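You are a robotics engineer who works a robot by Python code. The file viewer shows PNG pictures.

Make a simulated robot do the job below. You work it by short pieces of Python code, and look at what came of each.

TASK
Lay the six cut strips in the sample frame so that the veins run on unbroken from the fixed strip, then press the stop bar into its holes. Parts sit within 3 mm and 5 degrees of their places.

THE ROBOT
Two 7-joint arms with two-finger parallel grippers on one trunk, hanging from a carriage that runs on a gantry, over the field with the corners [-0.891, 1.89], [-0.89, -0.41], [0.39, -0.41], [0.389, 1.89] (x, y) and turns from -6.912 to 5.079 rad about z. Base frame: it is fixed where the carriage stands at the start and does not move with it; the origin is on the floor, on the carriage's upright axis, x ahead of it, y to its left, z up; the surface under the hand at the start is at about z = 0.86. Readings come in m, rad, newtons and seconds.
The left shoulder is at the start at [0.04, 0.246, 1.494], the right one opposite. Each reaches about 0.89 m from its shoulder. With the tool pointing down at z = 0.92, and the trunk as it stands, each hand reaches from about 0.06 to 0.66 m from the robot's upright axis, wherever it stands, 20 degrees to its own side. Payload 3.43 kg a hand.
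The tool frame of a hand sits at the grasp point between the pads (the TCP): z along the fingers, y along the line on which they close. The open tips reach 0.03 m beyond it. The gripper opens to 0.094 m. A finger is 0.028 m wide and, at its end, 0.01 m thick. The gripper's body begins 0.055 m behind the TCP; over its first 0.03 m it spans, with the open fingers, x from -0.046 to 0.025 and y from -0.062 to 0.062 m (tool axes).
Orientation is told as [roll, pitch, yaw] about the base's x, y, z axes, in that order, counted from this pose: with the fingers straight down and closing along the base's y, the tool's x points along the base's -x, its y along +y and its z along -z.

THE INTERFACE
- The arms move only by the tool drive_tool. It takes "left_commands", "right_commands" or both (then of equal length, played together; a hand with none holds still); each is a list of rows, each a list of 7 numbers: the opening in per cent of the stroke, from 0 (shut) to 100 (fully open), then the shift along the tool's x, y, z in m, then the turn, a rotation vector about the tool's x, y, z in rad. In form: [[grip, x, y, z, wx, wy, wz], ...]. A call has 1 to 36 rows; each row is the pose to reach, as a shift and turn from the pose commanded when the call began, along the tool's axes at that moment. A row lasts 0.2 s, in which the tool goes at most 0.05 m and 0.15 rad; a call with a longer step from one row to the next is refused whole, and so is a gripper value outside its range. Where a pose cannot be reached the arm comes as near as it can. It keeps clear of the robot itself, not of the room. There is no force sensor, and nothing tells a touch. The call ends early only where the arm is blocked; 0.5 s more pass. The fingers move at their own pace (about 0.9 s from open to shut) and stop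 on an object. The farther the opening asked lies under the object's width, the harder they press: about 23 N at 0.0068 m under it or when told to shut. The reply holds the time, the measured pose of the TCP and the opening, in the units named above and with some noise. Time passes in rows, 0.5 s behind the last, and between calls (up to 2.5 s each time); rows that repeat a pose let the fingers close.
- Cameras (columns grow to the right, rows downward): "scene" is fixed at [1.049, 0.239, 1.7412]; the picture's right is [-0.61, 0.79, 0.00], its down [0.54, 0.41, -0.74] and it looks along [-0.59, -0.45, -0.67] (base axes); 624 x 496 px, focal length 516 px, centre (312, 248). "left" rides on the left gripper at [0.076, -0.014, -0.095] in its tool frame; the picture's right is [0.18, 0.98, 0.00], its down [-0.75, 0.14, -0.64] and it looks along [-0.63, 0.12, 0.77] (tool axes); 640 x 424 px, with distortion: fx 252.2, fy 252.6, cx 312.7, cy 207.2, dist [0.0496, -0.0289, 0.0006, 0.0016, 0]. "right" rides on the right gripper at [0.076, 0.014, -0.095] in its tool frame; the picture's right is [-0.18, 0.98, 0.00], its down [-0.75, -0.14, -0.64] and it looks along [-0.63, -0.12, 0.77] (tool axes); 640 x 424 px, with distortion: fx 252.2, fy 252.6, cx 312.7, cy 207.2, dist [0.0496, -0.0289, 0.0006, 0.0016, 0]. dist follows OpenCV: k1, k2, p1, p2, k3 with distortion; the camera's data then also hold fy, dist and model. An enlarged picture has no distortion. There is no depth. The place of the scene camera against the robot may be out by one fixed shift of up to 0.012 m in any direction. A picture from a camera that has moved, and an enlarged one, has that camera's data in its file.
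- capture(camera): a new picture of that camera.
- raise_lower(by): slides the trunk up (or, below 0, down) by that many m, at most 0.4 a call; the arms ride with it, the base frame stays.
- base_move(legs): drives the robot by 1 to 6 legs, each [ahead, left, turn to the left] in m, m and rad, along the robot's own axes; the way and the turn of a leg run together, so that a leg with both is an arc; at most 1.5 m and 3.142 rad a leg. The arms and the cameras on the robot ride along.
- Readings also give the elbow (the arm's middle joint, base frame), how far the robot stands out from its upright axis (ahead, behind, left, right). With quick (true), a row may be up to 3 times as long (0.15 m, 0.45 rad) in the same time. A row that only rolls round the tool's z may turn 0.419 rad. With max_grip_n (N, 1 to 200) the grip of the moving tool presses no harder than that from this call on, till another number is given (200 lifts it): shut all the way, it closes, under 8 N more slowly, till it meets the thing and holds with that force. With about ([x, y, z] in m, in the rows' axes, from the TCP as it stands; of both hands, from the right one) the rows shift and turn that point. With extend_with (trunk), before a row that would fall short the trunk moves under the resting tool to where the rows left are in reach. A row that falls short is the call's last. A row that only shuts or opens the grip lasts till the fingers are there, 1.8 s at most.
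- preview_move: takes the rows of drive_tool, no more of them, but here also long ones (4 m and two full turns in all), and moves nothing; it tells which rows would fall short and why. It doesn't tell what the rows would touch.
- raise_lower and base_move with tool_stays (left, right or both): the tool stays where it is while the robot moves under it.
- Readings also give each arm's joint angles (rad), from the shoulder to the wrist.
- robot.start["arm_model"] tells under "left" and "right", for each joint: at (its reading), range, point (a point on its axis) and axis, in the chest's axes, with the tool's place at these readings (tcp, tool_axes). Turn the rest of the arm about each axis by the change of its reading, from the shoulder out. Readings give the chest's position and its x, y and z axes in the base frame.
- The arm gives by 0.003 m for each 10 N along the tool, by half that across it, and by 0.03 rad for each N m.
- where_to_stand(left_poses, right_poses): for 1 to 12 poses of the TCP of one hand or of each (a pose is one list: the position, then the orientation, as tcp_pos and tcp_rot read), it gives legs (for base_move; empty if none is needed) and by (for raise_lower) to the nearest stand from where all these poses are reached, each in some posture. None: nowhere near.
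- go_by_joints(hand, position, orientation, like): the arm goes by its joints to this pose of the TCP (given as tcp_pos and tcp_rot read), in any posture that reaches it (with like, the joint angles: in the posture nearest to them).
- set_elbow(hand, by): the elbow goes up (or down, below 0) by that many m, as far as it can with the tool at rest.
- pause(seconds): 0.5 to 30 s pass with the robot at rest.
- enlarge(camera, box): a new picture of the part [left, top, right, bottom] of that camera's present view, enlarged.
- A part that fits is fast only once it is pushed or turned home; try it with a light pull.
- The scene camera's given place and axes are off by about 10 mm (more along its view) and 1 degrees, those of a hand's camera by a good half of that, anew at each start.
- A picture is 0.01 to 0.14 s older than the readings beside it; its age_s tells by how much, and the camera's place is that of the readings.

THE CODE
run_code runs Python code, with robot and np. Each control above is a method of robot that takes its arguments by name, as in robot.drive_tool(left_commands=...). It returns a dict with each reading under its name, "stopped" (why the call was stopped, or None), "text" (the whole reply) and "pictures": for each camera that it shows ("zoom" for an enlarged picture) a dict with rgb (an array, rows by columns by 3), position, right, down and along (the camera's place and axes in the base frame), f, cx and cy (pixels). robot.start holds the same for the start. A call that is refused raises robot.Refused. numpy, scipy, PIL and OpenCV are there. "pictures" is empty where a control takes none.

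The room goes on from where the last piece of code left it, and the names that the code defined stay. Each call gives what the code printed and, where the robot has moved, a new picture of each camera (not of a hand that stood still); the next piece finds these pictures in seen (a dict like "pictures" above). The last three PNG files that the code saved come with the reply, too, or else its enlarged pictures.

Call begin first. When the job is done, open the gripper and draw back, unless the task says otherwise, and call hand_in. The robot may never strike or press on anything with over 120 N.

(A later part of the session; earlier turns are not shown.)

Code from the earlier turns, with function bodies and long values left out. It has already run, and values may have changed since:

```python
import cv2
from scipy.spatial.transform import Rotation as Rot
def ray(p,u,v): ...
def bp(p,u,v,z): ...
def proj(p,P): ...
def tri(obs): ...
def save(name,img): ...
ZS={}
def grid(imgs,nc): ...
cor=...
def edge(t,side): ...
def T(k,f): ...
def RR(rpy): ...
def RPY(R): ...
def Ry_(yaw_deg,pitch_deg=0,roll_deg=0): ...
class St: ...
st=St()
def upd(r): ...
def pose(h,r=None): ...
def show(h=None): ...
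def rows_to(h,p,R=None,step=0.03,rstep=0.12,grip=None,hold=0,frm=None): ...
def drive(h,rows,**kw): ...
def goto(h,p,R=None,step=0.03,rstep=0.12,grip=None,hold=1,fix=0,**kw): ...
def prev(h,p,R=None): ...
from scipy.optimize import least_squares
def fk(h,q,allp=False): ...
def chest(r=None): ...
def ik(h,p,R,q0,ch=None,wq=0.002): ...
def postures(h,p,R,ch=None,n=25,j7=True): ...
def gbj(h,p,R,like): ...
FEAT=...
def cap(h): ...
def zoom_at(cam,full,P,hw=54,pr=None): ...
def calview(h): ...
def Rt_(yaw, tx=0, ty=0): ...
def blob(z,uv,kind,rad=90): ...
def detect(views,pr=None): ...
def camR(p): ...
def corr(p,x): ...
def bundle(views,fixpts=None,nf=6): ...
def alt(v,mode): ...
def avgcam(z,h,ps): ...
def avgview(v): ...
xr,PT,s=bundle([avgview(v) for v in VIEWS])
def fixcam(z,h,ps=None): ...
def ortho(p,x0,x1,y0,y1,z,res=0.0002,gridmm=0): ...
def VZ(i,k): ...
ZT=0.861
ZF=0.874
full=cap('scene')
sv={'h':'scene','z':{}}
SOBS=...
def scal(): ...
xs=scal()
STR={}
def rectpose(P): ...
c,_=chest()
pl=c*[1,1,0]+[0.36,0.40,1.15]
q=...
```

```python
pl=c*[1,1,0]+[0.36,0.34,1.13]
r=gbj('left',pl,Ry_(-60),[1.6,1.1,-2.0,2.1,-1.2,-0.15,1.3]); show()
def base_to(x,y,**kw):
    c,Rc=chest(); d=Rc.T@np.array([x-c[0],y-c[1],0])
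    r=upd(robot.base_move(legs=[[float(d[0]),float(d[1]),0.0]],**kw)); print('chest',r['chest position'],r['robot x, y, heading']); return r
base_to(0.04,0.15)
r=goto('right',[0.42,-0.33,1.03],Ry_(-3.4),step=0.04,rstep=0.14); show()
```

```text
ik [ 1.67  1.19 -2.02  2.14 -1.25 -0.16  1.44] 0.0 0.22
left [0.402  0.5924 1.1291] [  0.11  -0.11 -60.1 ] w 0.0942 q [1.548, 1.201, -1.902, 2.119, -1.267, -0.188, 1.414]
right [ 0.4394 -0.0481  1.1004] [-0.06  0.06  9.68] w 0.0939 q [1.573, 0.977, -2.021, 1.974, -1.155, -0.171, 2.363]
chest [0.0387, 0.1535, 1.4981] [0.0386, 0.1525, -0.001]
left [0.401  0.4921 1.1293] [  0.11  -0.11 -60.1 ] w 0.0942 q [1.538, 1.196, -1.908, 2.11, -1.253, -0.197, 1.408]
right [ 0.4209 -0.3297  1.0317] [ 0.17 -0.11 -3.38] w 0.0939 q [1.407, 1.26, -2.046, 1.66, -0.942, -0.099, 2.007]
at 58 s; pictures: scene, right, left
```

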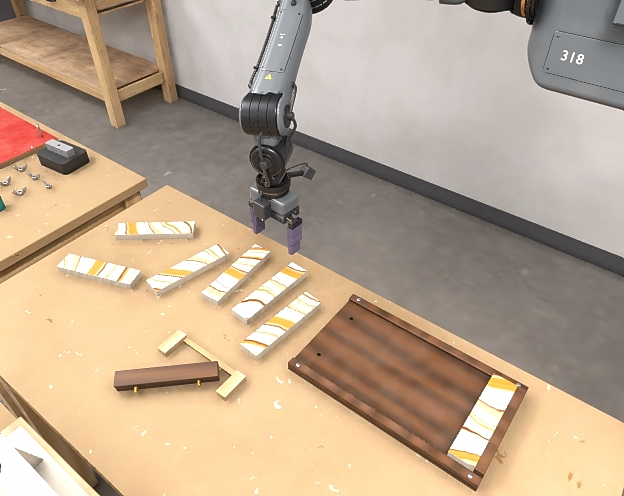

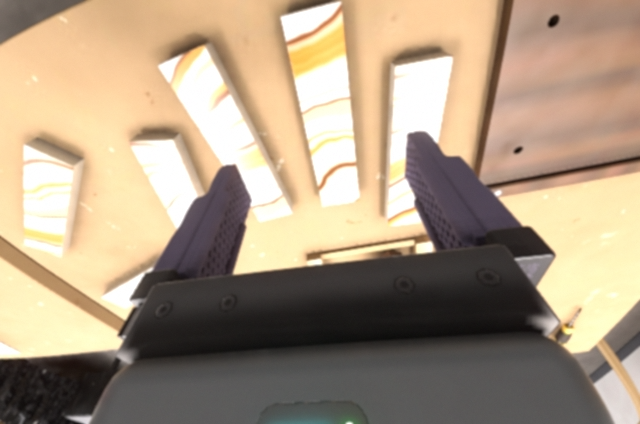

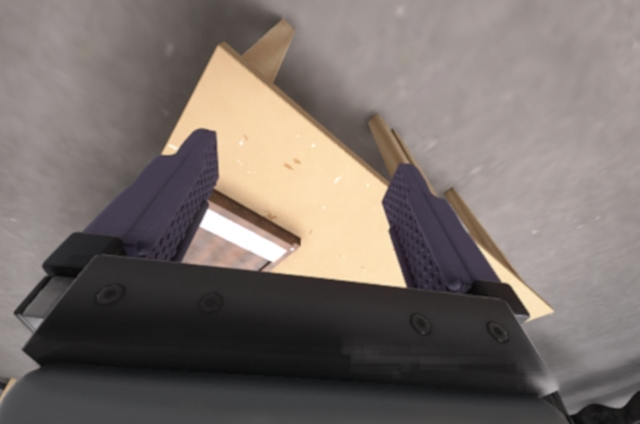

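```python
SL,SW=0.199,0.0476
def zfix(h,P,hw=54,full=None):
    full=full or cap(h)
    if h=='scene':
        z=zoom_at(h,corr(full,xs),P,hw); return None if z is None else corr(z,xs)
    z=zoom_at(h,fixcam(full,h),P,hw)
    return None if z is None else fixcam(z,h)
def frame2(s):
    a=np.radians(s[2]); return np.array([np.cos(a),np.sin(a),0]),np.array([-np.sin(a),np.cos(a),0])
def patch(z,o,e1,e2,r1,r2,res=0.0001):
    a=np.arange(r1[0],r1[1],res); b=np.arange(r2[0],r2[1],res)
    P=o+a[:,None,None]*e1+b[None,:,None]*e2
    uv=proj(z,P).astype(np.float32)
    return cv2.remap(z['rgb'],uv[...,0],uv[...,1],cv2.INTER_LINEAR),a,b
def endviews(h,s,zt,hw=60):
    e1,e2=frame2(s); o=np.array([s[0],s[1],zt]); full=cap(h)
    return [zfix(h,o+sg*(SL/2-0.008)*e1,hw,full) for sg in (-1,1)]
def fit_strip(zs,s,zt,rng_=0.003,name='fit.png'):
    e1,e2=frame2(s); o=np.array([s[0],s[1],zt]); ims=[]; est=[]
    for sg,z in zip((-1,1),zs):
        if z is None: est.append(None); continue
        im,a,b=patch(z,o+sg*SL/2*e1,sg*e1,e2,(-0.028,0.012),(-0.034,0.034))
        g=cv2.GaussianBlur(im[...,2].astype(np.float32)*0.5+im[...,0]*0.5,(0,0),1.5)
        ga=-np.gradient(g,axis=0)[:,np.abs(b)<0.018].mean(1)
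        gb=np.gradient(g,axis=1)[(a<-0.004)&(a>-0.024)].mean(0)
        pk=lambda p,c,c0: c[np.argmax(np.where(np.abs(c-c0)<rng_,p,-1e9))]
        ea=pk(ga,a,0); l=pk(gb,b,-SW/2); r=pk(-gb,b,SW/2)
        est.append((ea,l,r)); im=im.copy()
        for y in (l,r):
            j=int(round((y-b[0])/0.0001))
            for i in range(0,400,20): cv2.line(im,(j,i),(j,i+8),(0,200,0),1)
        i=int(round((ea-a[0])/0.0001))
        for j in range(0,680,20): cv2.line(im,(j,i),(j+8,i),(0,200,0),1)
        ims.append(im[::-1] if sg<0 else im)
    save(name,np.vstack(ims))
    print('ends (out,left,right) mm',[None if e is None else (np.array(e)*1000).round(1) for e in est])
    if None in est: return est
    (a0,l0,r0),(a1,l1,r1)=est
    c=o+(a1-a0)/2*e1+(l0+r0+l1+r1)/4*e2; da=np.degrees(((l1+r1)-(l0+r0))/2/(SL-0.028))
    print('len',round(SL+a0+a1,4),'w',round(r0-l0,4),round(r1-l1,4),'->',np.r_[c[:2],s[2]+da])
    return np.r_[c[:2],s[2]+da]
def checkholes(h):
    full=cap(h)
    for k in ('h1','h2'):
        z=zfix(h,np.array(FEAT[k]),54,full)
        if z is None: continue
        el=blob(z,proj(z,FEAT[k]),'h')
        if el: print(k,'err mm',((bp(z,*el[0],FEAT[k][2])-FEAT[k])*1000).round(1))
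checkholes('right')
zs=endviews('right',STR['B'],0.8805); sB=fit_strip(zs,STR['B'],0.8805)
```

```text
h1 err mm [ 0.9 -0.8  0. ]
h2 err mm [ 1.1 -0.7  0. ]
ends (out,left,right) mm [array([  0.7, -25.9,  21.7]), array([ -1.5, -26.3,  21.2])]
len 0.1982 w 0.0476 0.0475 -> [ 0.4525 -0.3247 -3.5585]
at 58 s; pictures: fit.png
```

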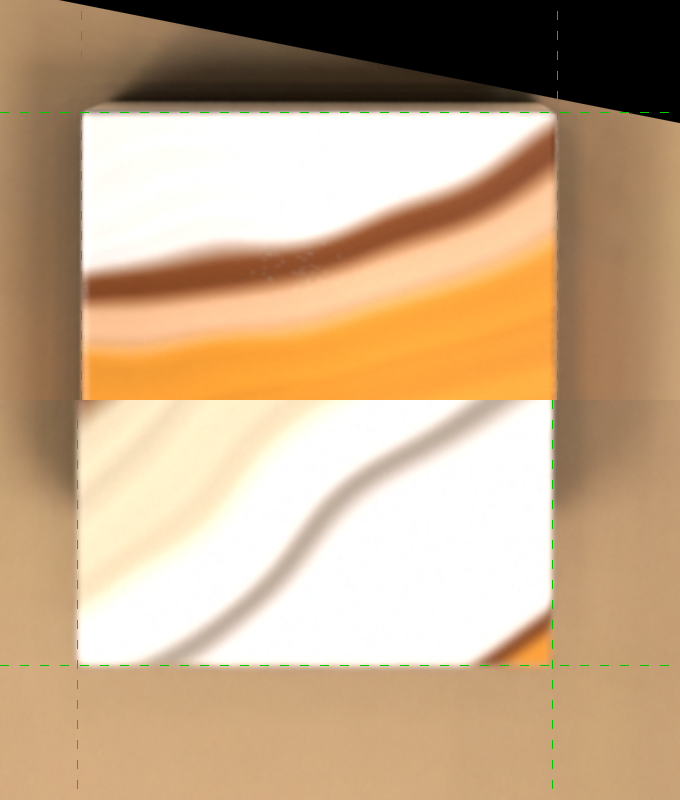

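```python
def holeuv(h):
    z=robot.enlarge(camera=h,box=[470,115,578,186])['pictures']['zoom']
    zf=fixcam(z,h); el=blob(z,proj(zf,FEAT['h2']),'h')
    p,R=pose(h)
    return np.array(el[0]).round(1),((bp(zf,*el[0],ZF)-FEAT['h2'])*1000).round(1)[:2],(R.T@(z['position']-p)*1000).round(1)
print(st.r['right_tcp_pos'],holeuv('right'))
for d in ([0,0,0],[0.002,0,0],[-0.002,0,0],[0,0,-0.01],[0,0,0.01],[0,0.03,0],[0,-0.03,0],[0,0.03,0],[0,-0.03,0]):
    drive('right',[[100]+d+[0,0,0]]*2)
    try: o=holeuv('right')
    except Exception as e: o=None
    print(d,st.r['right_tcp_pos'],st.r['right_tcp_rot'],st.r['chest position'],o)
```

```text
[0.4209, -0.3297, 1.0317] (array([283.5, 210.3]), array([ 1. , -0.7]), array([ 76.8,  15.6, -95.1]))
[0, 0, 0] [0.4208, -0.3297, 1.0317] [0.003, -0.002, -0.059] [0.0394, 0.1516, 1.5034] (array([283. , 211.7]), array([ 1.1, -0.7]), array([ 76.8,  15.6, -95.1]))
[0.002, 0, 0] [0.4173, -0.3293, 1.0321] [0.003, -0.002, -0.059] [0.0393, 0.1516, 1.5034] (array([282.7, 222. ]), array([ 0.4, -0.4]), array([ 75.7,  14.6, -94.1]))
[-0.002, 0, 0] [0.419, -0.3298, 1.0315] [0.003, -0.002, -0.059] [0.0394, 0.1516, 1.5034] (array([285.7, 218.4]), array([ 1.5, -0.1]), array([ 75.6,  15.4, -95. ]))
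[0, 0, -0.01] [0.4197, -0.3288, 1.0409] [0.003, -0.002, -0.059] [0.0394, 0.1516, 1.5034] (array([255.2, 193.8]), array([0.8, 0.5]), array([ 76.9,  15.6, -94.1]))
[0, 0, 0.01] [0.4187, -0.3297, 1.0299] [0.003, -0.002, -0.056] [0.0394, 0.1515, 1.5034] (array([291.2, 220.1]), array([ 0.8, -0.8]), array([ 74.7,  14.6, -95.2]))
[0, 0.03, 0] [0.4211, -0.3004, 1.0312] [0.003, -0.001, -0.059] [0.0393, 0.1514, 1.5034] (array([118.9, 244.4]), array([ 0.1, -0. ]), array([ 77. ,  16.1, -94.4]))
[0, -0.03, 0] [0.4191, -0.3304, 1.0311] [0.004, -0.004, -0.057] [0.0393, 0.1515, 1.5034] (array([289.5, 219.8]), array([ 1.7, -0.2]), array([ 75.7,  15.3, -95.1]))
[0, 0.03, 0] [0.4222, -0.3, 1.0307] [0.005, -0.002, -0.059] [0.0397, 0.1509, 1.5062] (array([124.6, 245.2]), array([1.6, 1.2]), array([ 77.6,  16. , -93.9]))
[0, -0.03, 0] [0.4213, -0.3306, 1.0313] [0.005, -0.002, -0.059] [0.0397, 0.1507, 1.5062] (array([296.4, 209.4]), array([ 1.1, -0.5]), array([ 76.6,  15. , -92.7]))
at 64 s; pictures: scene, 165_zoom.png, 167_zoom.png, 169_zoom.png
```

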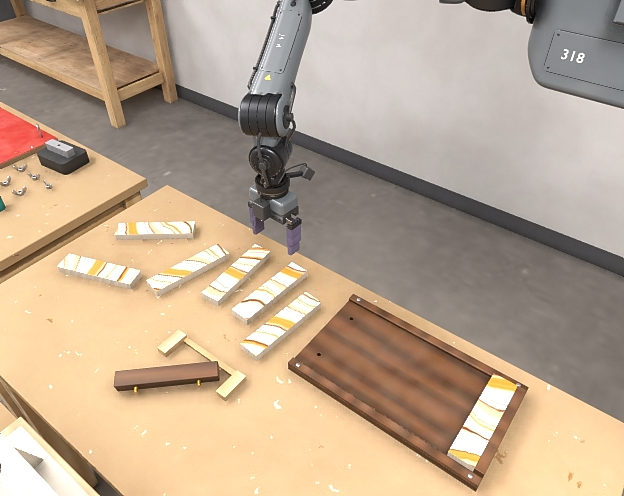

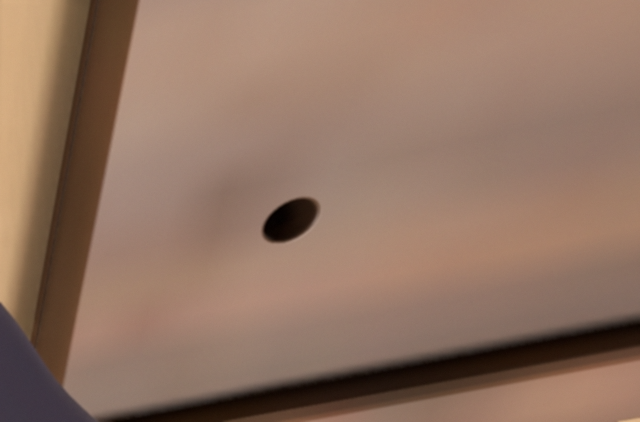

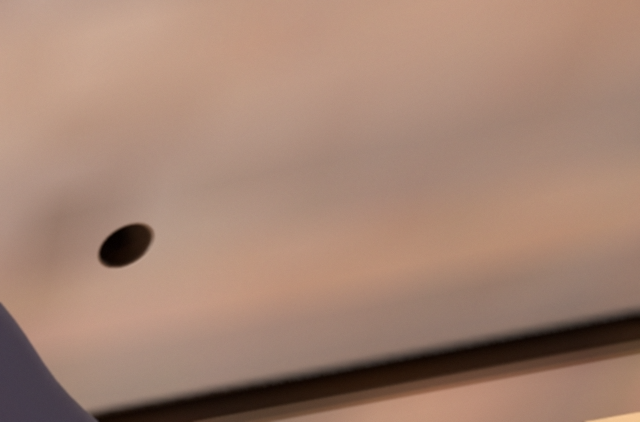

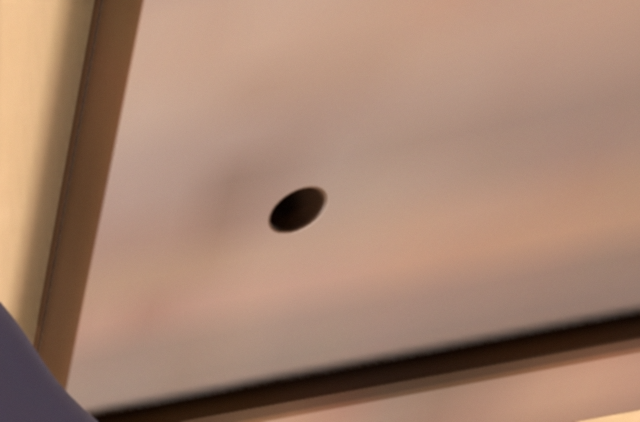

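```python
sB=np.array([0.4520,-0.3243,-3.55])
r=goto('right',[sB[0],sB[1],0.925],Ry_(sB[2]),grip=72,step=0.025,hold=2); show('right')
z=robot.enlarge(camera='right',box=[160,60,480,272])['pictures']['zoom']
z2=zfix('scene',np.array([sB[0],sB[1],0.89]),70)
```

```text
off target [-0.0022 -0.0016 -0.0016] 0.006
time: 65.8
left_tcp_pos: [0.4012, 0.4918, 1.1297]
left_tcp_rot: [0.002, -0.002, -1.049]
left_width: 0.0942
left_joint angles: [1.538, 1.196, -1.908, 2.11, -1.253, -0.197, 1.408]
left_elbow: [0.2321, 0.7025, 1.4889]
right_tcp_pos: [0.4498, -0.3259, 0.9234]
right_tcp_rot: [-0.001, 0.005, -0.059]
right_width: 0.0679
right_joint angles: [1.171, 0.976, -2.079, 1.278, -0.71, 0.002, 1.991]
right_elbow: [
right [ 0.4498 -0.3259  0.9234] [-0.06  0.29 -3.38] w 0.0679 q [1.171, 0.976, -2.079, 1.278, -0.71, 0.002, 1.991]
at 66 s; pictures: scene, right, 172_zoom.png, 174_zoom.png
```

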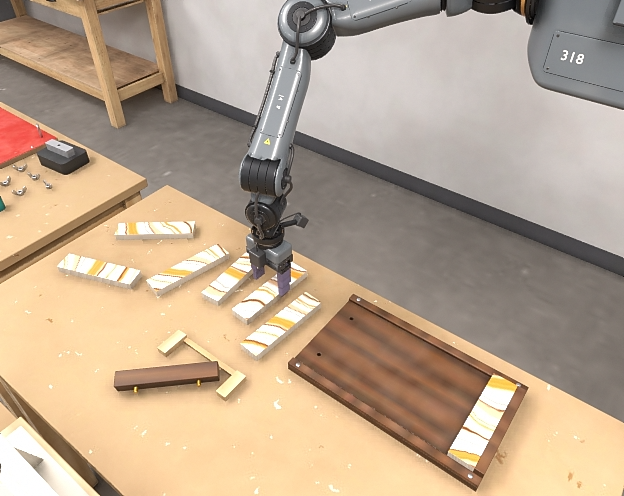

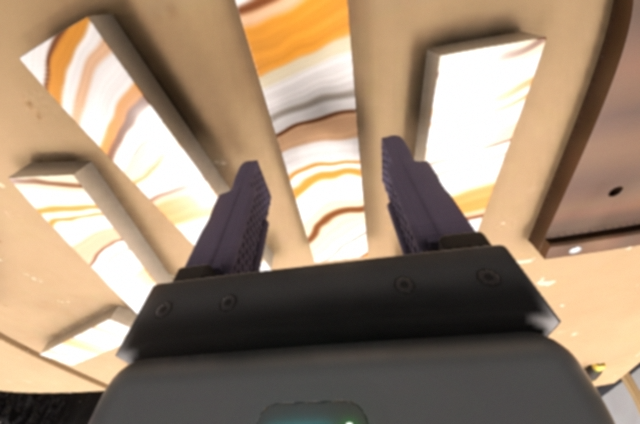

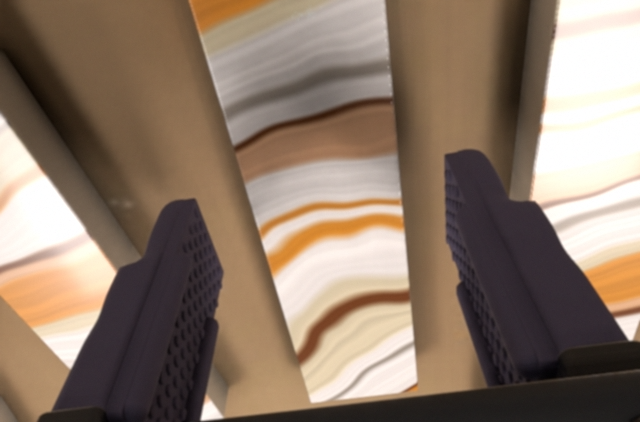

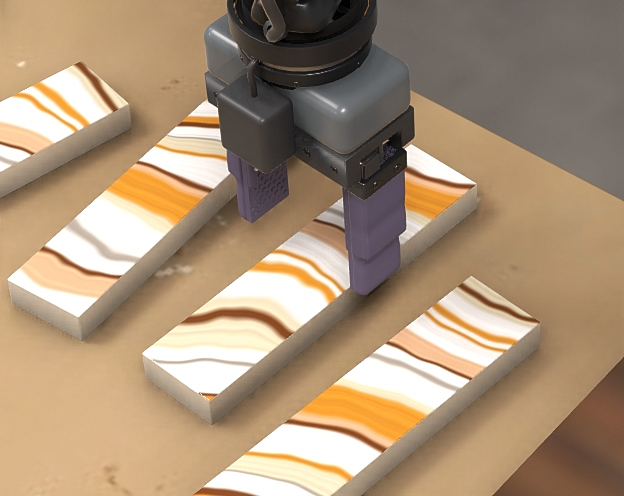

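```python
st.cmd={h:pose(h) for h in ('left','right')}
def resync(h=None):
    for hh in ([h] if h else ['left','right']): st.cmd[hh]=pose(hh)
def after(h,last,gain,r):
    p,R=st.cmd[h]; p=p+R@np.array(last[1:4]); R=R@Rot.from_rotvec(last[4:7]).as_matrix()
    pm,Rm_=pose(h); w=Rot.from_matrix(R.T@Rm_).as_rotvec()
    if r.get('stopped') or (gain>0 and (np.linalg.norm(pm-p)>0.005 or np.linalg.norm(w)>0.03)):
        print('resync',h,(pm-p).round(4),w.round(3)); st.cmd[h]=(pm,Rm_)
    else: st.cmd[h]=(p+gain*(pm-p),R@Rot.from_rotvec(gain*w).as_matrix())
    st.grip[h]=last[0]
def drive(h,rows,gain=0.35,**kw):
    r=upd(robot.drive_tool(**{h+'_commands':rows},**kw)); after(h,rows[-1],gain,r); return r
def goto(h,p=None,R=None,step=0.03,rstep=0.12,grip=None,hold=1,gain=0.35,**kw):
    if R is None: R=st.cmd[h][1]
    if p is None: p=st.cmd[h][0]
    p=np.array(p,float)
    while True:
        rows=rows_to(h,p,R,step,rstep,grip,hold,st.cmd[h])
        if len(rows)<=36: r=drive(h,rows,gain,**kw); break
        r=drive(h,rows[:30],gain,**kw)
        if r.get('stopped'): return r
    pp,Rc=pose(h)
    print(h[0],'at',pp,np.degrees(RPY(Rc)).round(1),'err mm',((pp-p)*1000).round(1),'w',st.r[h+'_width'])
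    return r
def grip(h,g,n=3,**kw):
    r=drive(h,[[g,0,0,0,0,0,0]]*n,gain=0,**kw); print('grip',st.r[h+'_width'],st.r[h+'_tcp_pos']); return r
_base_to=base_to
def base_to(x,y,**kw):
    r=_base_to(x,y,**kw); resync(); return r
goto('right',[sB[0],sB[1],0.915],Ry_(sB[2]),step=0.01)
goto('right',[sB[0],sB[1],0.8955],Ry_(sB[2]),step=0.007)
grip('right',0,5)
zg=fixcam(cap('right'),'right'); pg=pose('right')
z2=zfix('scene',np.array([sB[0],sB[1],0.89]),70)
```

```text
r at [ 0.4524 -0.3221  0.9158] [-0.5  0.1 -3.7] err mm [0.4 2.2 0.8] w 0.0679
r at [ 0.4513 -0.323   0.897 ] [-0.2 -0.5 -3.8] err mm [-0.7  1.3  1.5] w 0.0679
grip 0.0477 [0.4513, -0.3229, 0.897]
at 70 s; pictures: scene, right, 181_zoom.png
```

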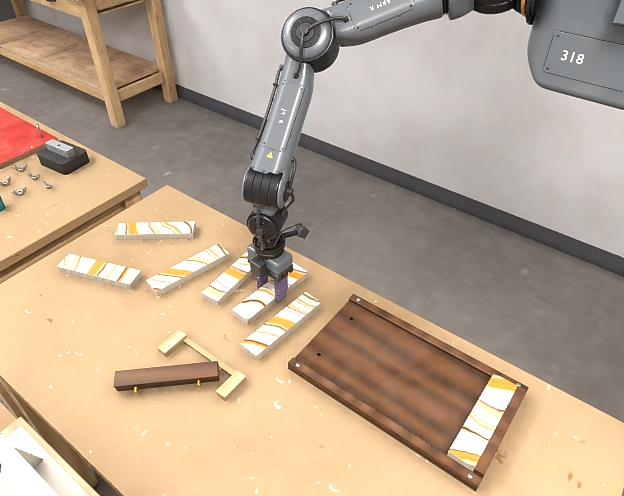

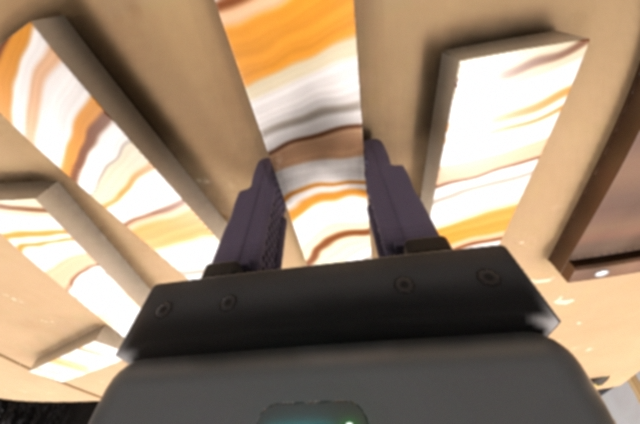

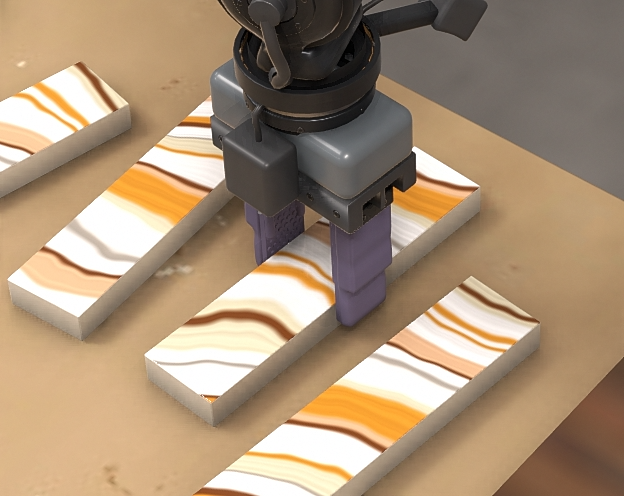

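```python
goto('right',[sB[0],sB[1],0.96],step=0.015)
zl=fixcam(cap('right'),'right')
save('g.png',np.hstack([zg['rgb'][:300,180:480],zl['rgb'][:300,180:480]]))
z2=zfix('scene',np.array([sB[0],sB[1],0.95]),70)
```

```text
r at [ 0.4514 -0.3224  0.9593] [-0.2 -0.5 -3.9] err mm [-0.6  1.9 -0.7] w 0.0477
at 72 s; pictures: scene, right, g.png
```

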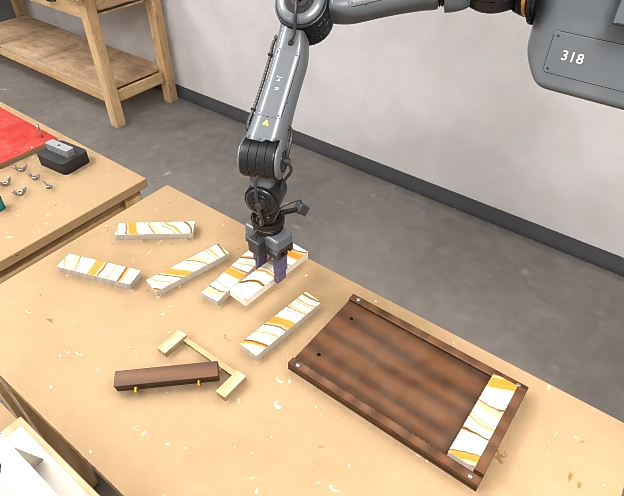

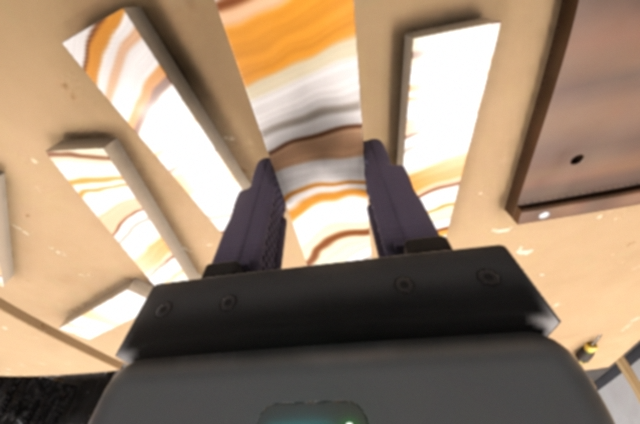

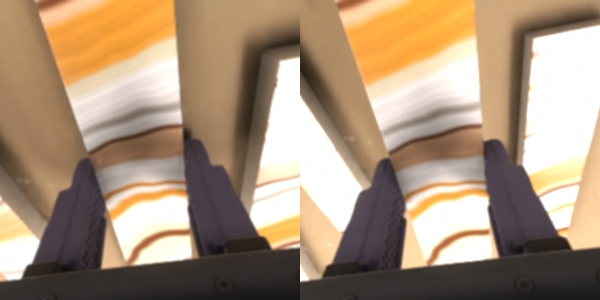

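```python
def XC_(y): return 0.4693+0.0015*(y-0.04)
FY=-0.085
SLOT=[0.1993-0.048*k for k in range(7)]
y=SLOT[1]-0.022
goto('right',[XC_(y),y,0.96],Ry_(FY),step=0.03)
goto('right',[XC_(y),y,0.9245],Ry_(FY),step=0.01)
def inspect_hover(y,zb):
    full=cap('scene')
    a=zfix('scene',np.array([0.569,y,zb+0.01]),52,full); b=zfix('scene',np.array([0.37,y,zb+0.01]),52,full)
    return a,b
a,b=inspect_hover(y,0.889)
def overlay(z,pts,segs,col=(0,255,0)):
    im=z['rgb'].copy(); uv=proj(z,np.array(pts))
    for i,j in segs:
        cv2.line(im,tuple((uv[i]*16).astype(int)),tuple((uv[j]*16).astype(int)),col,1,cv2.LINE_AA,4)
    return im
def marks(z,pts,col=(0,255,0),im=None):
    im=z['rgb'].copy() if im is None else im
    for uv in proj(z,np.array(pts)):
        if np.abs(uv).max()<3000: cv2.circle(im,tuple((uv*16).astype(int)),4*16,col,1,cv2.LINE_AA,4)
    return im
def boxpts(s,z0,z1,L=SL,Wd=SW):
    e1,e2=frame2(s); o=np.array([s[0],s[1],0])
    return [o+a*L/2*e1+b*Wd/2*e2+[0,0,z] for z in (z1,z0) for a,b in ((-1,-1),(-1,1),(1,1),(1,-1))]
P=boxpts([XC_(y),y,FY],0.889,0.9085)
save('g.png',np.hstack([marks(a,P),marks(b,P)]))
```

```text
r at [0.4684 0.1287 0.9614] [-0.2  0.2  0.1] err mm [-1.  -0.6  1.4] w 0.0477
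r at [0.4691 0.1291 0.9242] [-0.1  0.1  0.1] err mm [-0.3 -0.2 -0.3] w 0.0477
at 77 s; pictures: scene, right, g.png
```

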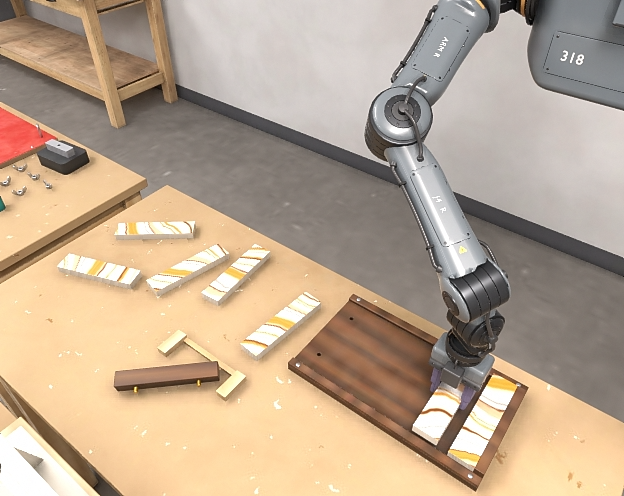

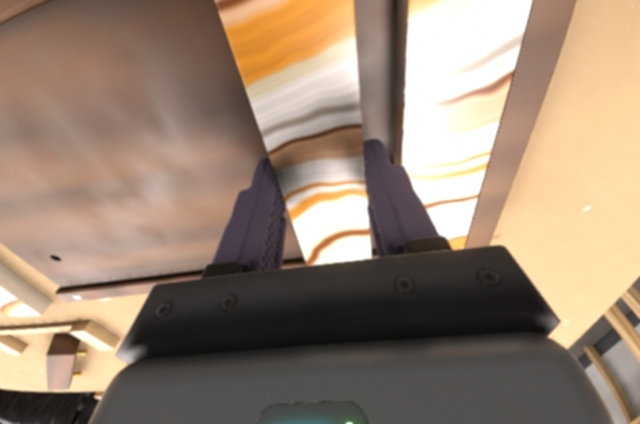

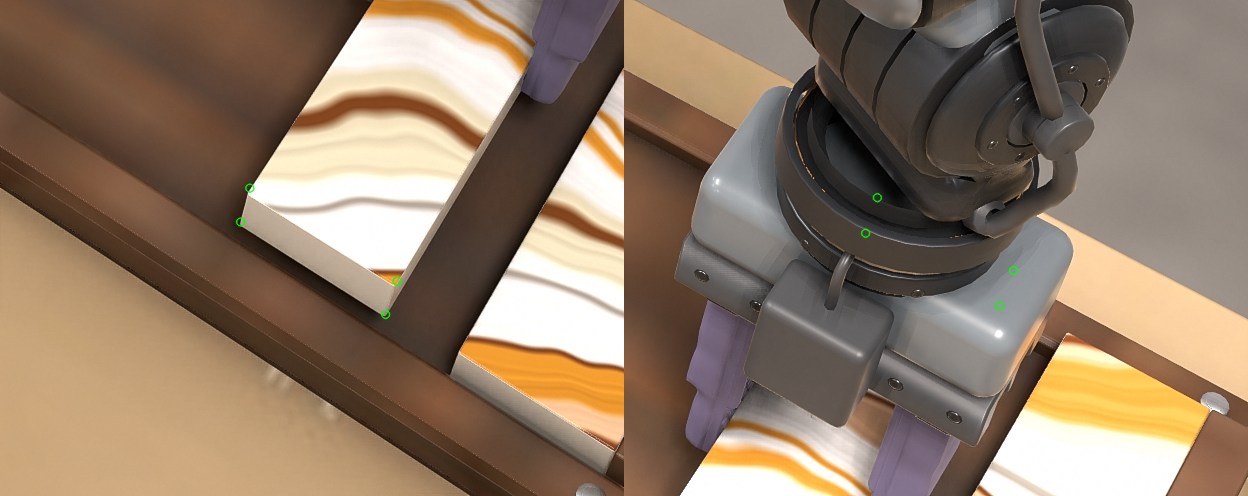

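```python
ZF=0.875; TH=0.018
goto('right',[XC_(y)-0.0003,y,0.9112],Ry_(FY),step=0.003,gain=0.1)
zl2=fixcam(cap('right'),'right')
a,b=inspect_hover(y,0.875)
P=boxpts([XC_(y),y,FY],ZF,ZF+TH)+boxpts([XC_(0.2),SLOT[0],FY],ZF,ZF+TH)
save('g.png',np.hstack([marks(a,P)[:424],zl['rgb'][:,180:480],zl2['rgb'][:,180:480]]))
```

```text
r at [0.4696 0.1299 0.912 ] [-0.2  0.2  0.1] err mm [0.5 0.6 0.8] w 0.0477
at 78 s; pictures: scene, right, g.png
```

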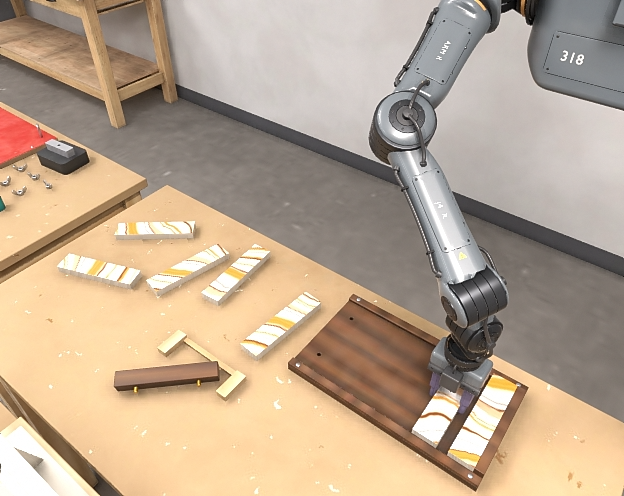

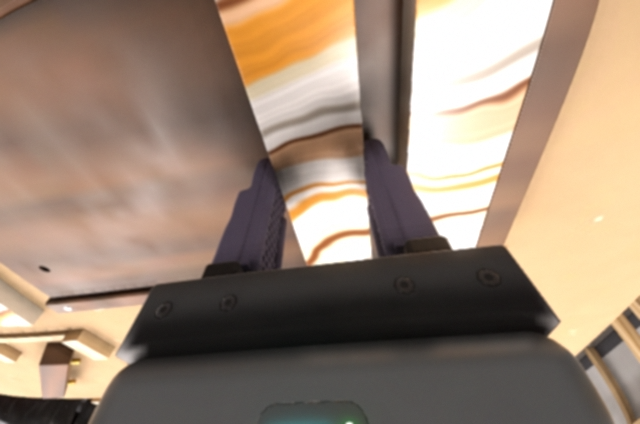

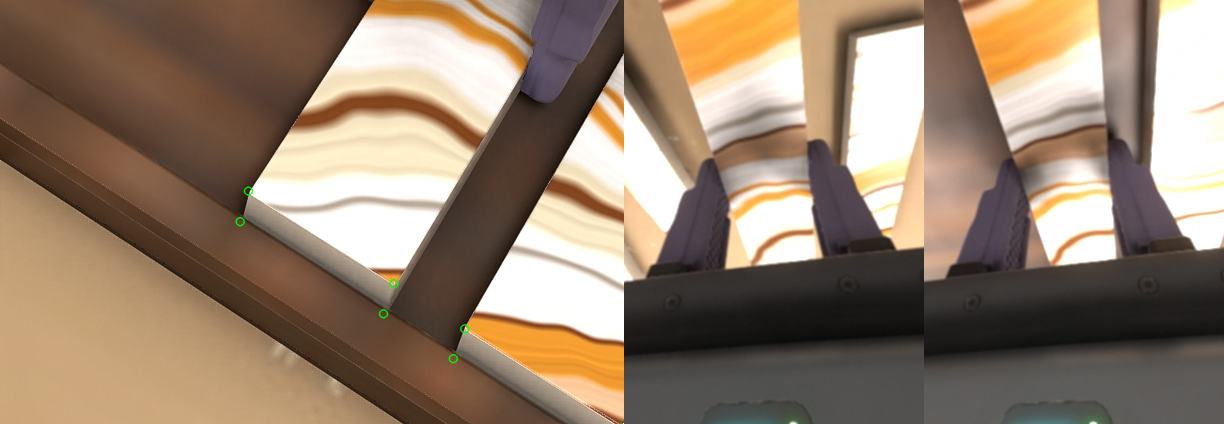

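```python
goto('right',st.cmd['right'][0]+[0,0,-0.001],gain=0)
grip('right',60,3)
goto('right',st.cmd['right'][0]+[0,0,0.045],step=0.015)
yp=y-0.024-0.014-0.010
goto('right',[XC_(y),yp,0.955],Ry_(90+FY),grip=100,rstep=0.14)
goto('right',[XC_(y),yp,0.925],Ry_(90+FY),step=0.01)
a=zfix('scene',np.array([0.47,y-0.02,0.89]),80)
```

```text
r at [0.4693 0.1298 0.9117] [-0.2  0.1  0.1] err mm [0.1 0.4 1.4] w 0.0477
grip 0.0566 [0.4694, 0.1298, 0.9116]
r at [0.4708 0.1287 0.9554] [-0.1  0.1  0.1] err mm [ 1.6 -0.7  0.1] w 0.0566
r at [0.4697 0.081  0.9558] [-0.1 -0.1 89.7] err mm [ 0.3 -0.3  0.8] w 0.094
r at [0.4697 0.0818 0.9247] [-0.1  0.  89.7] err mm [ 0.3  0.5 -0.3] w 0.094
at 86 s; pictures: scene, right, 206_zoom.png
```

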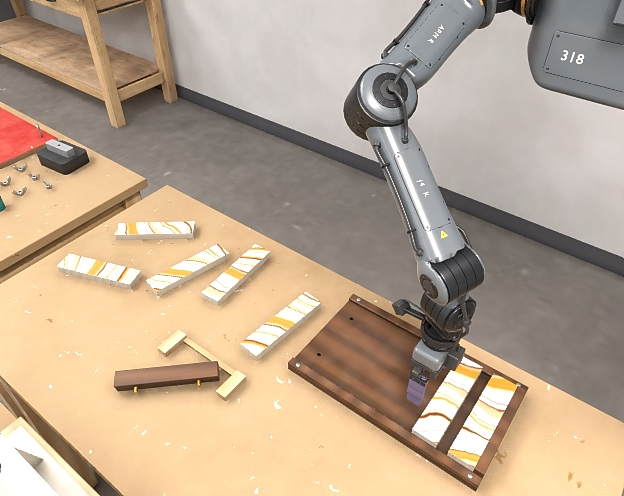

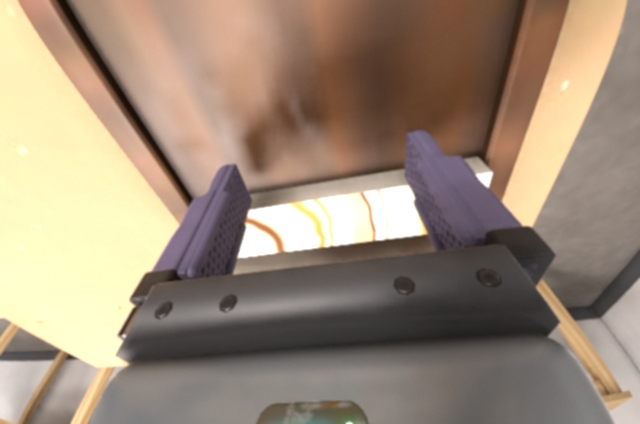

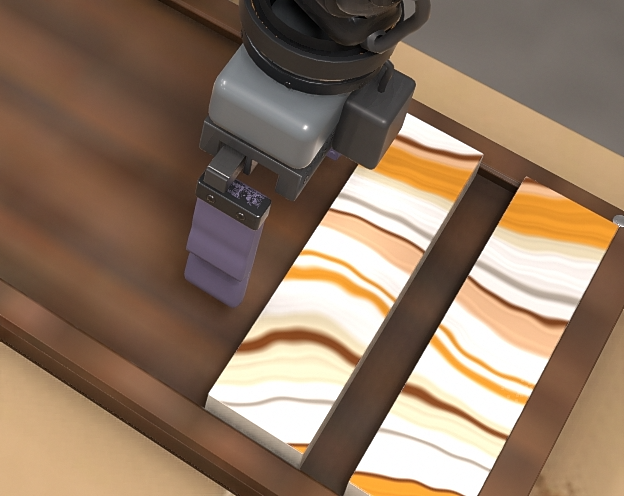

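```python
goto('right',[XC_(y),yp,0.9095],Ry_(90+FY),step=0.006)
goto('right',[XC_(y),SLOT[1]-0.024-0.014-0.002,0.9095],Ry_(90+FY),step=0.004,gain=0.1)
def seam(k):
    full=cap('scene'); ys=SLOT[k]+0.024
    a=zfix('scene',np.array([0.54,ys,0.893]),52,full); b=zfix('scene',np.array([0.40,ys,0.893]),52,full)
    save('g.png',np.hstack([a['rgb'],b['rgb']])); return a,b
a,b=seam(1)
```

```text
r at [0.4691 0.0812 0.9092] [-0.1  0.  89.7] err mm [-0.3 -0.1 -0.3] w 0.094
r at [0.4685 0.1121 0.9086] [-0.1 -0.1 90.2] err mm [-0.9  0.8 -0.9] w 0.094
at 89 s; pictures: scene, right, g.png
```

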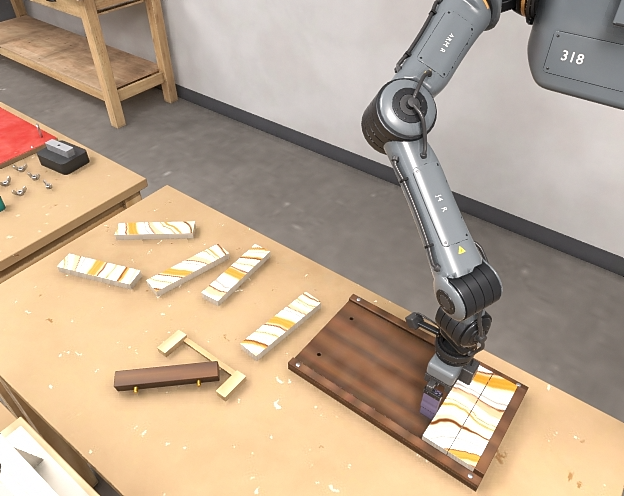

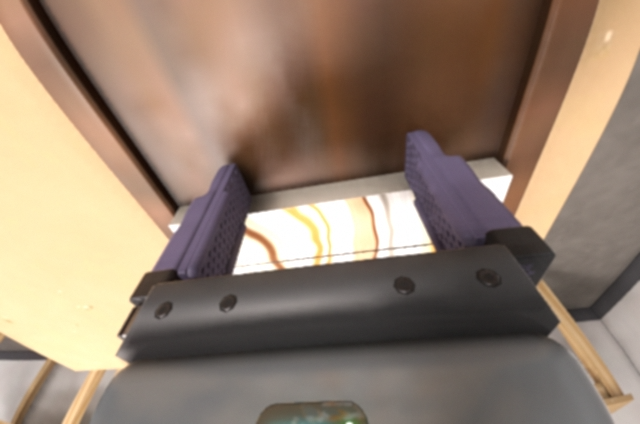

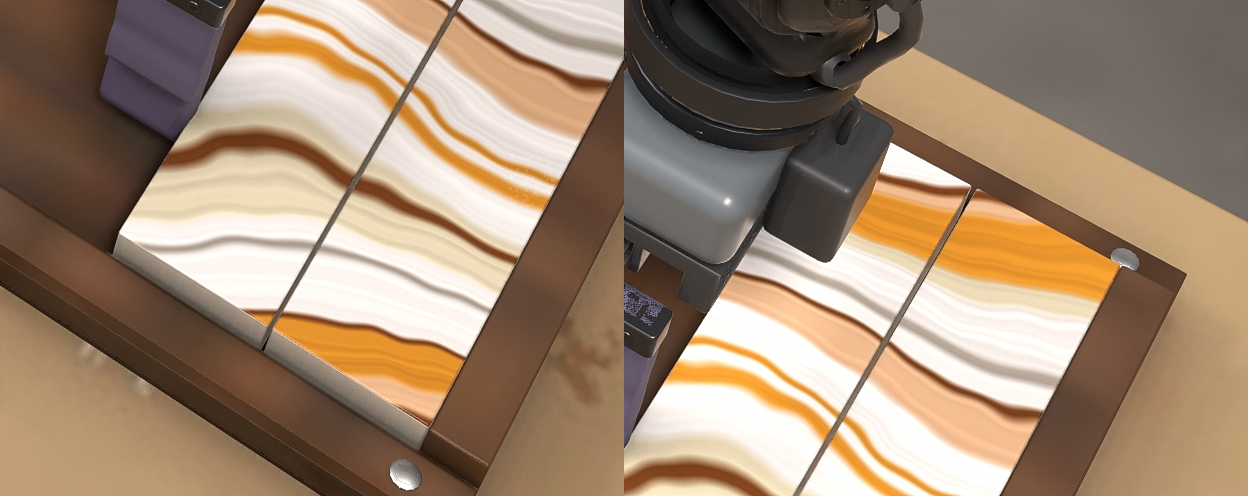

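```python
goto('right',st.cmd['right'][0]+[0,0.0025,0],step=0.002,gain=0)
a,b=seam(1)
```

```text
r at [0.4693 0.1126 0.9094] [-0.1  0.  90.1] err mm [-0.  -1.3 -0. ] w 0.094
at 90 s; pictures: scene, g.png
```

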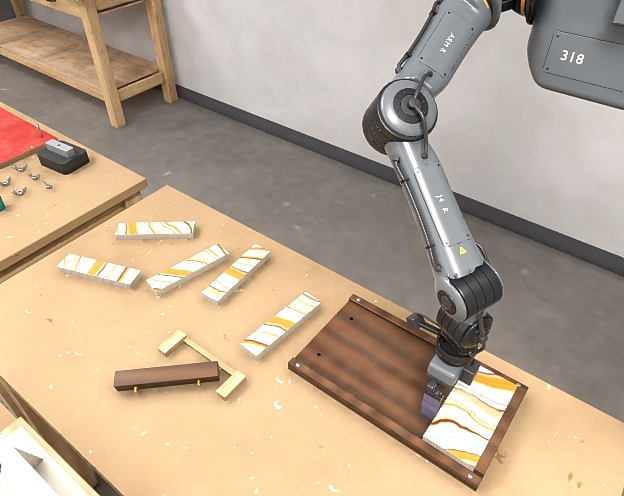

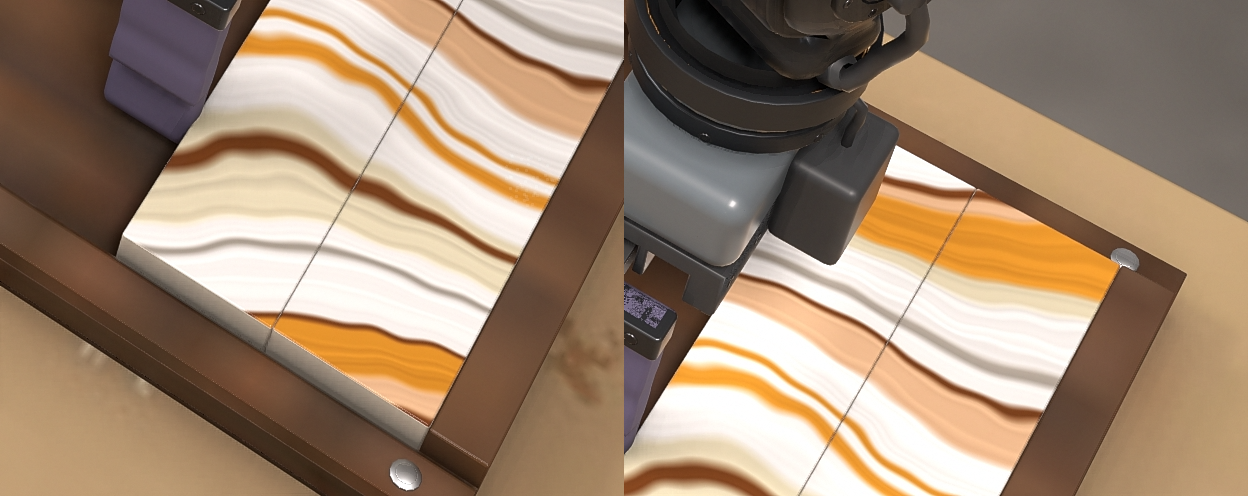

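```python
def retreat():
    goto('right',st.cmd['right'][0]+[0,-0.008,0],step=0.004,gain=0.1,hold=0)
    goto('right',st.cmd['right'][0]+[0,-0.004,0.10],step=0.025)
def yawnow(h='right'):
    a=np.degrees(RPY(st.cmd[h][1])[2]); return a if a>-40 else a+360
def goyaw(p,yaw,**kw):
    # never turns the short way through the wrist's end stop
    y0=yawnow(); p0=st.cmd['right'][0]
    if abs(yaw-y0)>150: goto('right',(p0+np.array(p))/2,Ry_((yaw+y0)/2),hold=0,**kw)
    return goto('right',p,Ry_(yaw),**kw)
def measure(k,yaw):
    s=STR[k]; a=np.radians(yaw)
    goyaw([s[0]-0.045*np.cos(a),s[1]-0.045*np.sin(a),1.02],yaw,step=0.04,rstep=0.14,grip=100)
    zs=endviews('right',s,ZT+TH); return fit_strip(zs,s,ZT+TH,0.005)
retreat()
goto('right',[0.44,-0.08,1.02],step=0.04)
base_to(0.08,-0.22)
sE=measure('E',129.5); show('right')
```

```text
r at [0.4681 0.1073 0.9085] [-0.2 -0.2 90.2] err mm [-1.2  1.4 -0.9] w 0.094
r at [0.47   0.1017 1.0092] [-0.2 -0.3 90.2] err mm [ 0.8 -0.3 -0.1] w 0.094
r at [ 0.4403 -0.0814  1.0203] [-0.2 -0.3 90.2] err mm [ 0.3 -1.4  0.3] w 0.094
chest [0.0789, -0.2194, 1.5049] [0.0813, -0.2194, -0.003]
r at [ 0.4965 -0.7382  1.0212] [ -0.1  -0.1 129.4] err mm [-1.1 -0.1  1.2] w 0.094
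ends (out,left,right) mm [array([ -3.2, -27.6,  20.2]), array([  4.7, -28.4,  19.2])]
len 0.2005 w 0.0478 0.0476 -> [  0.4682  -0.7091 -50.7752]
right [ 0.4965 -0.7382  1.0212] [ -0.06  -0.11 129.37] w 0.094 q [1.452, 1.157, -2.14, 1.438, -0.892, 0.038, -0.38]
at 98 s; pictures: scene, right, left, fit.png
```

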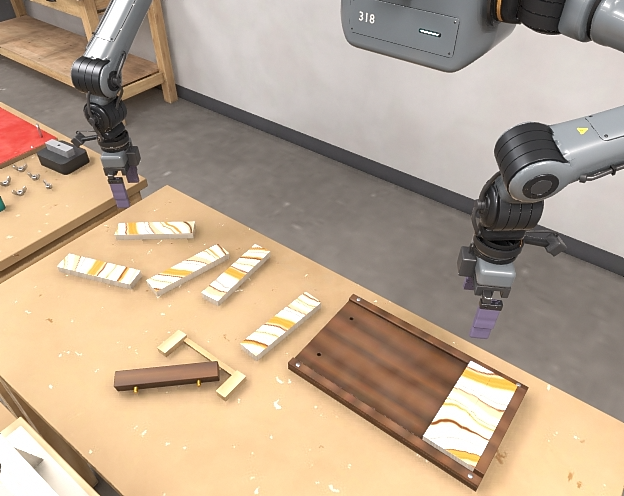

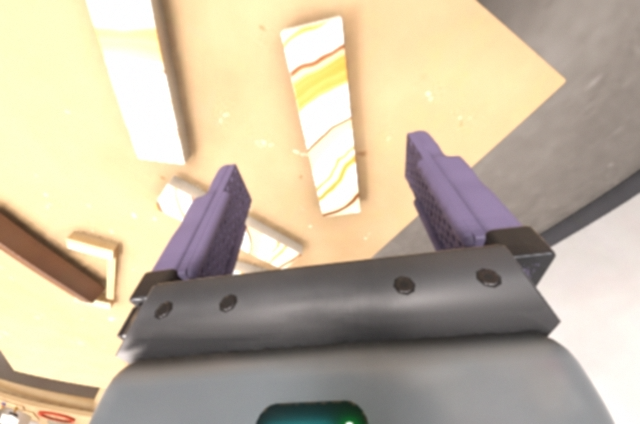

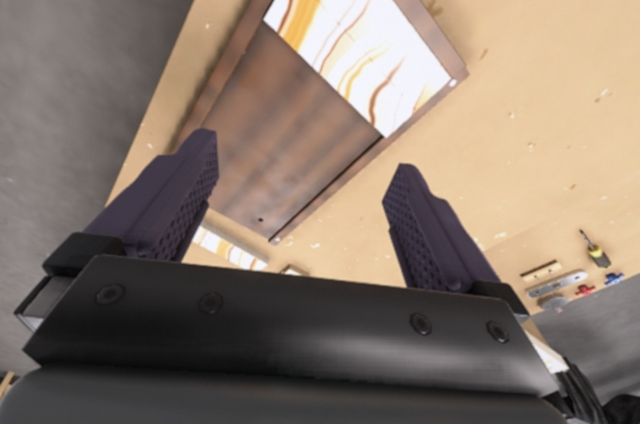

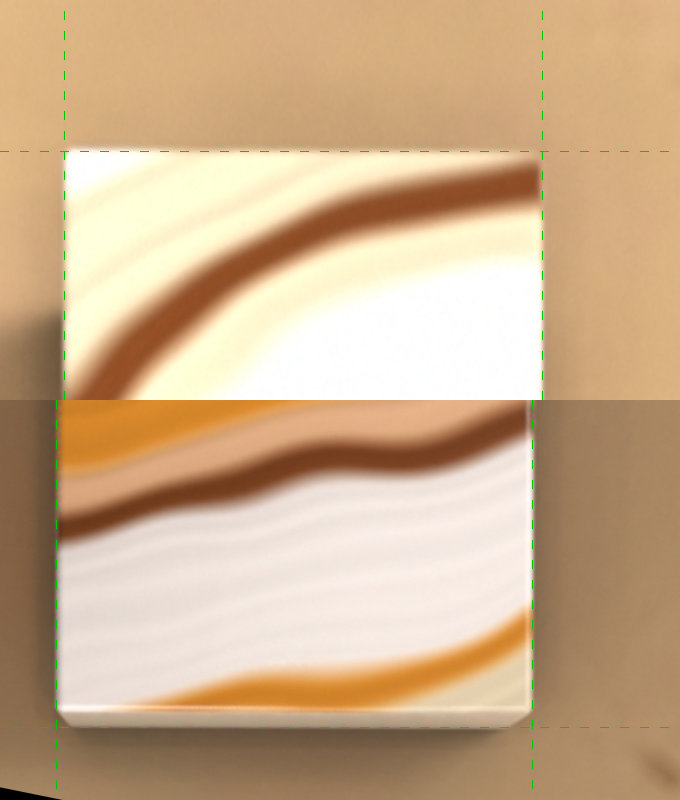

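```python
def fit_strip(zs,s,zt,rng_=0.003,name='fit.png'):
    e1,e2=frame2(s); o=np.array([s[0],s[1],zt]); D=[]
    for sg,z in zip((-1,1),zs):
        im,a,b=patch(z,o+sg*SL/2*e1,sg*e1,e2,(-0.028,0.012),(-0.036,0.036))
        g=cv2.GaussianBlur(im.astype(np.float32),(0,0),1.5)
        ga=np.linalg.norm(np.gradient(g,axis=0),axis=2)[:,np.abs(b)<0.018].mean(1)
        gb=np.linalg.norm(np.gradient(g,axis=1),axis=2)[(a<-0.006)&(a>-0.024)].mean(0)
        Wm=np.abs(b[None,:]-b[:,None]-SW)<0.0006; Wm&=(np.abs(b+SW/2)<rng_)[:,None]
        i,j=np.unravel_index(np.argmax(np.where(Wm,gb[:,None]*gb[None,:],0)),Wm.shape)
        D.append((im,ga,b[i],b[j]))
    M=(np.abs(a[:,None]+a[None,:]+SL-0.1988)<0.0009)&(np.abs(a)<rng_)[:,None]
    i,j=np.unravel_index(np.argmax(np.where(M,D[0][1][:,None]*D[1][1][None,:],0)),M.shape)
    ims=[]
    for n,ii in enumerate((i,j)):
        im=D[n][0].copy()
        for yy in D[n][2:]:
            jj=int(round((yy-b[0])/0.0001))
            for t in range(0,400,20): cv2.line(im,(jj,t),(jj,t+8),(0,200,0),1)
        for t in range(0,720,20): cv2.line(im,(t,ii),(t+8,ii),(0,200,0),1)
        ims.append(im[::-1] if n==0 else im)
    save(name,np.vstack(ims))
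    a0,a1=a[i],a[j]; l0,r0=D[0][2:]; l1,r1=D[1][2:]
    c=o+(a1-a0)/2*e1+(l0+r0+l1+r1)/4*e2; da=np.degrees(((l1+r1)-(l0+r0))/2/(SL-0.03))
    print('len',round(SL+a0+a1,4),'w',round(r0-l0,4),round(r1-l1,4),'->',np.r_[c[:2],s[2]+da])
    return np.r_[c[:2],s[2]+da]
sE=fit_strip(endviews('right',sE,ZT+TH),sE,ZT+TH,0.004)
def pick(s,yaw,op=72):
    goto('right',[s[0],s[1],0.935],Ry_(yaw),grip=op,step=0.025)
    goto('right',[s[0],s[1],0.915],Ry_(yaw),step=0.01)
    goto('right',[s[0],s[1],0.896],Ry_(yaw),step=0.007)
    grip('right',0,5); st.zg=cap('right'); st.pg=pose('right'); st.cg=st.cmd['right']
    goto('right',[s[0],s[1],0.97],step=0.015); st.zl=cap('right')
    save('g.png',np.hstack([st.zg['rgb'][:300,180:480],st.zl['rgb'][:300,180:480]]))
pick(sE,sE[2]+180)
```

```text
len 0.1985 w 0.0478 0.0476 -> [  0.4675  -0.7082 -50.7752]
r at [ 0.4653 -0.7077  0.9373] [  0.1  -0.1 129.4] err mm [-2.2  0.5  2.3] w 0.0679
r at [ 0.4675 -0.7081  0.9149] [ -0.1  -0.1 129.4] err mm [-0.   0.1 -0.1] w 0.0679
r at [ 0.4676 -0.7083  0.8948] [ -0.1  -0.1 129.4] err mm [ 0.1 -0.1 -1.2] w 0.0679
grip 0.0474 [0.4674, -0.7081, 0.8947]
r at [ 0.4669 -0.7078  0.9704] [ -0.1  -0.1 129.4] err mm [-0.6  0.4  0.4] w 0.0474
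at 105 s; pictures: scene, right, fit.png, g.png
```

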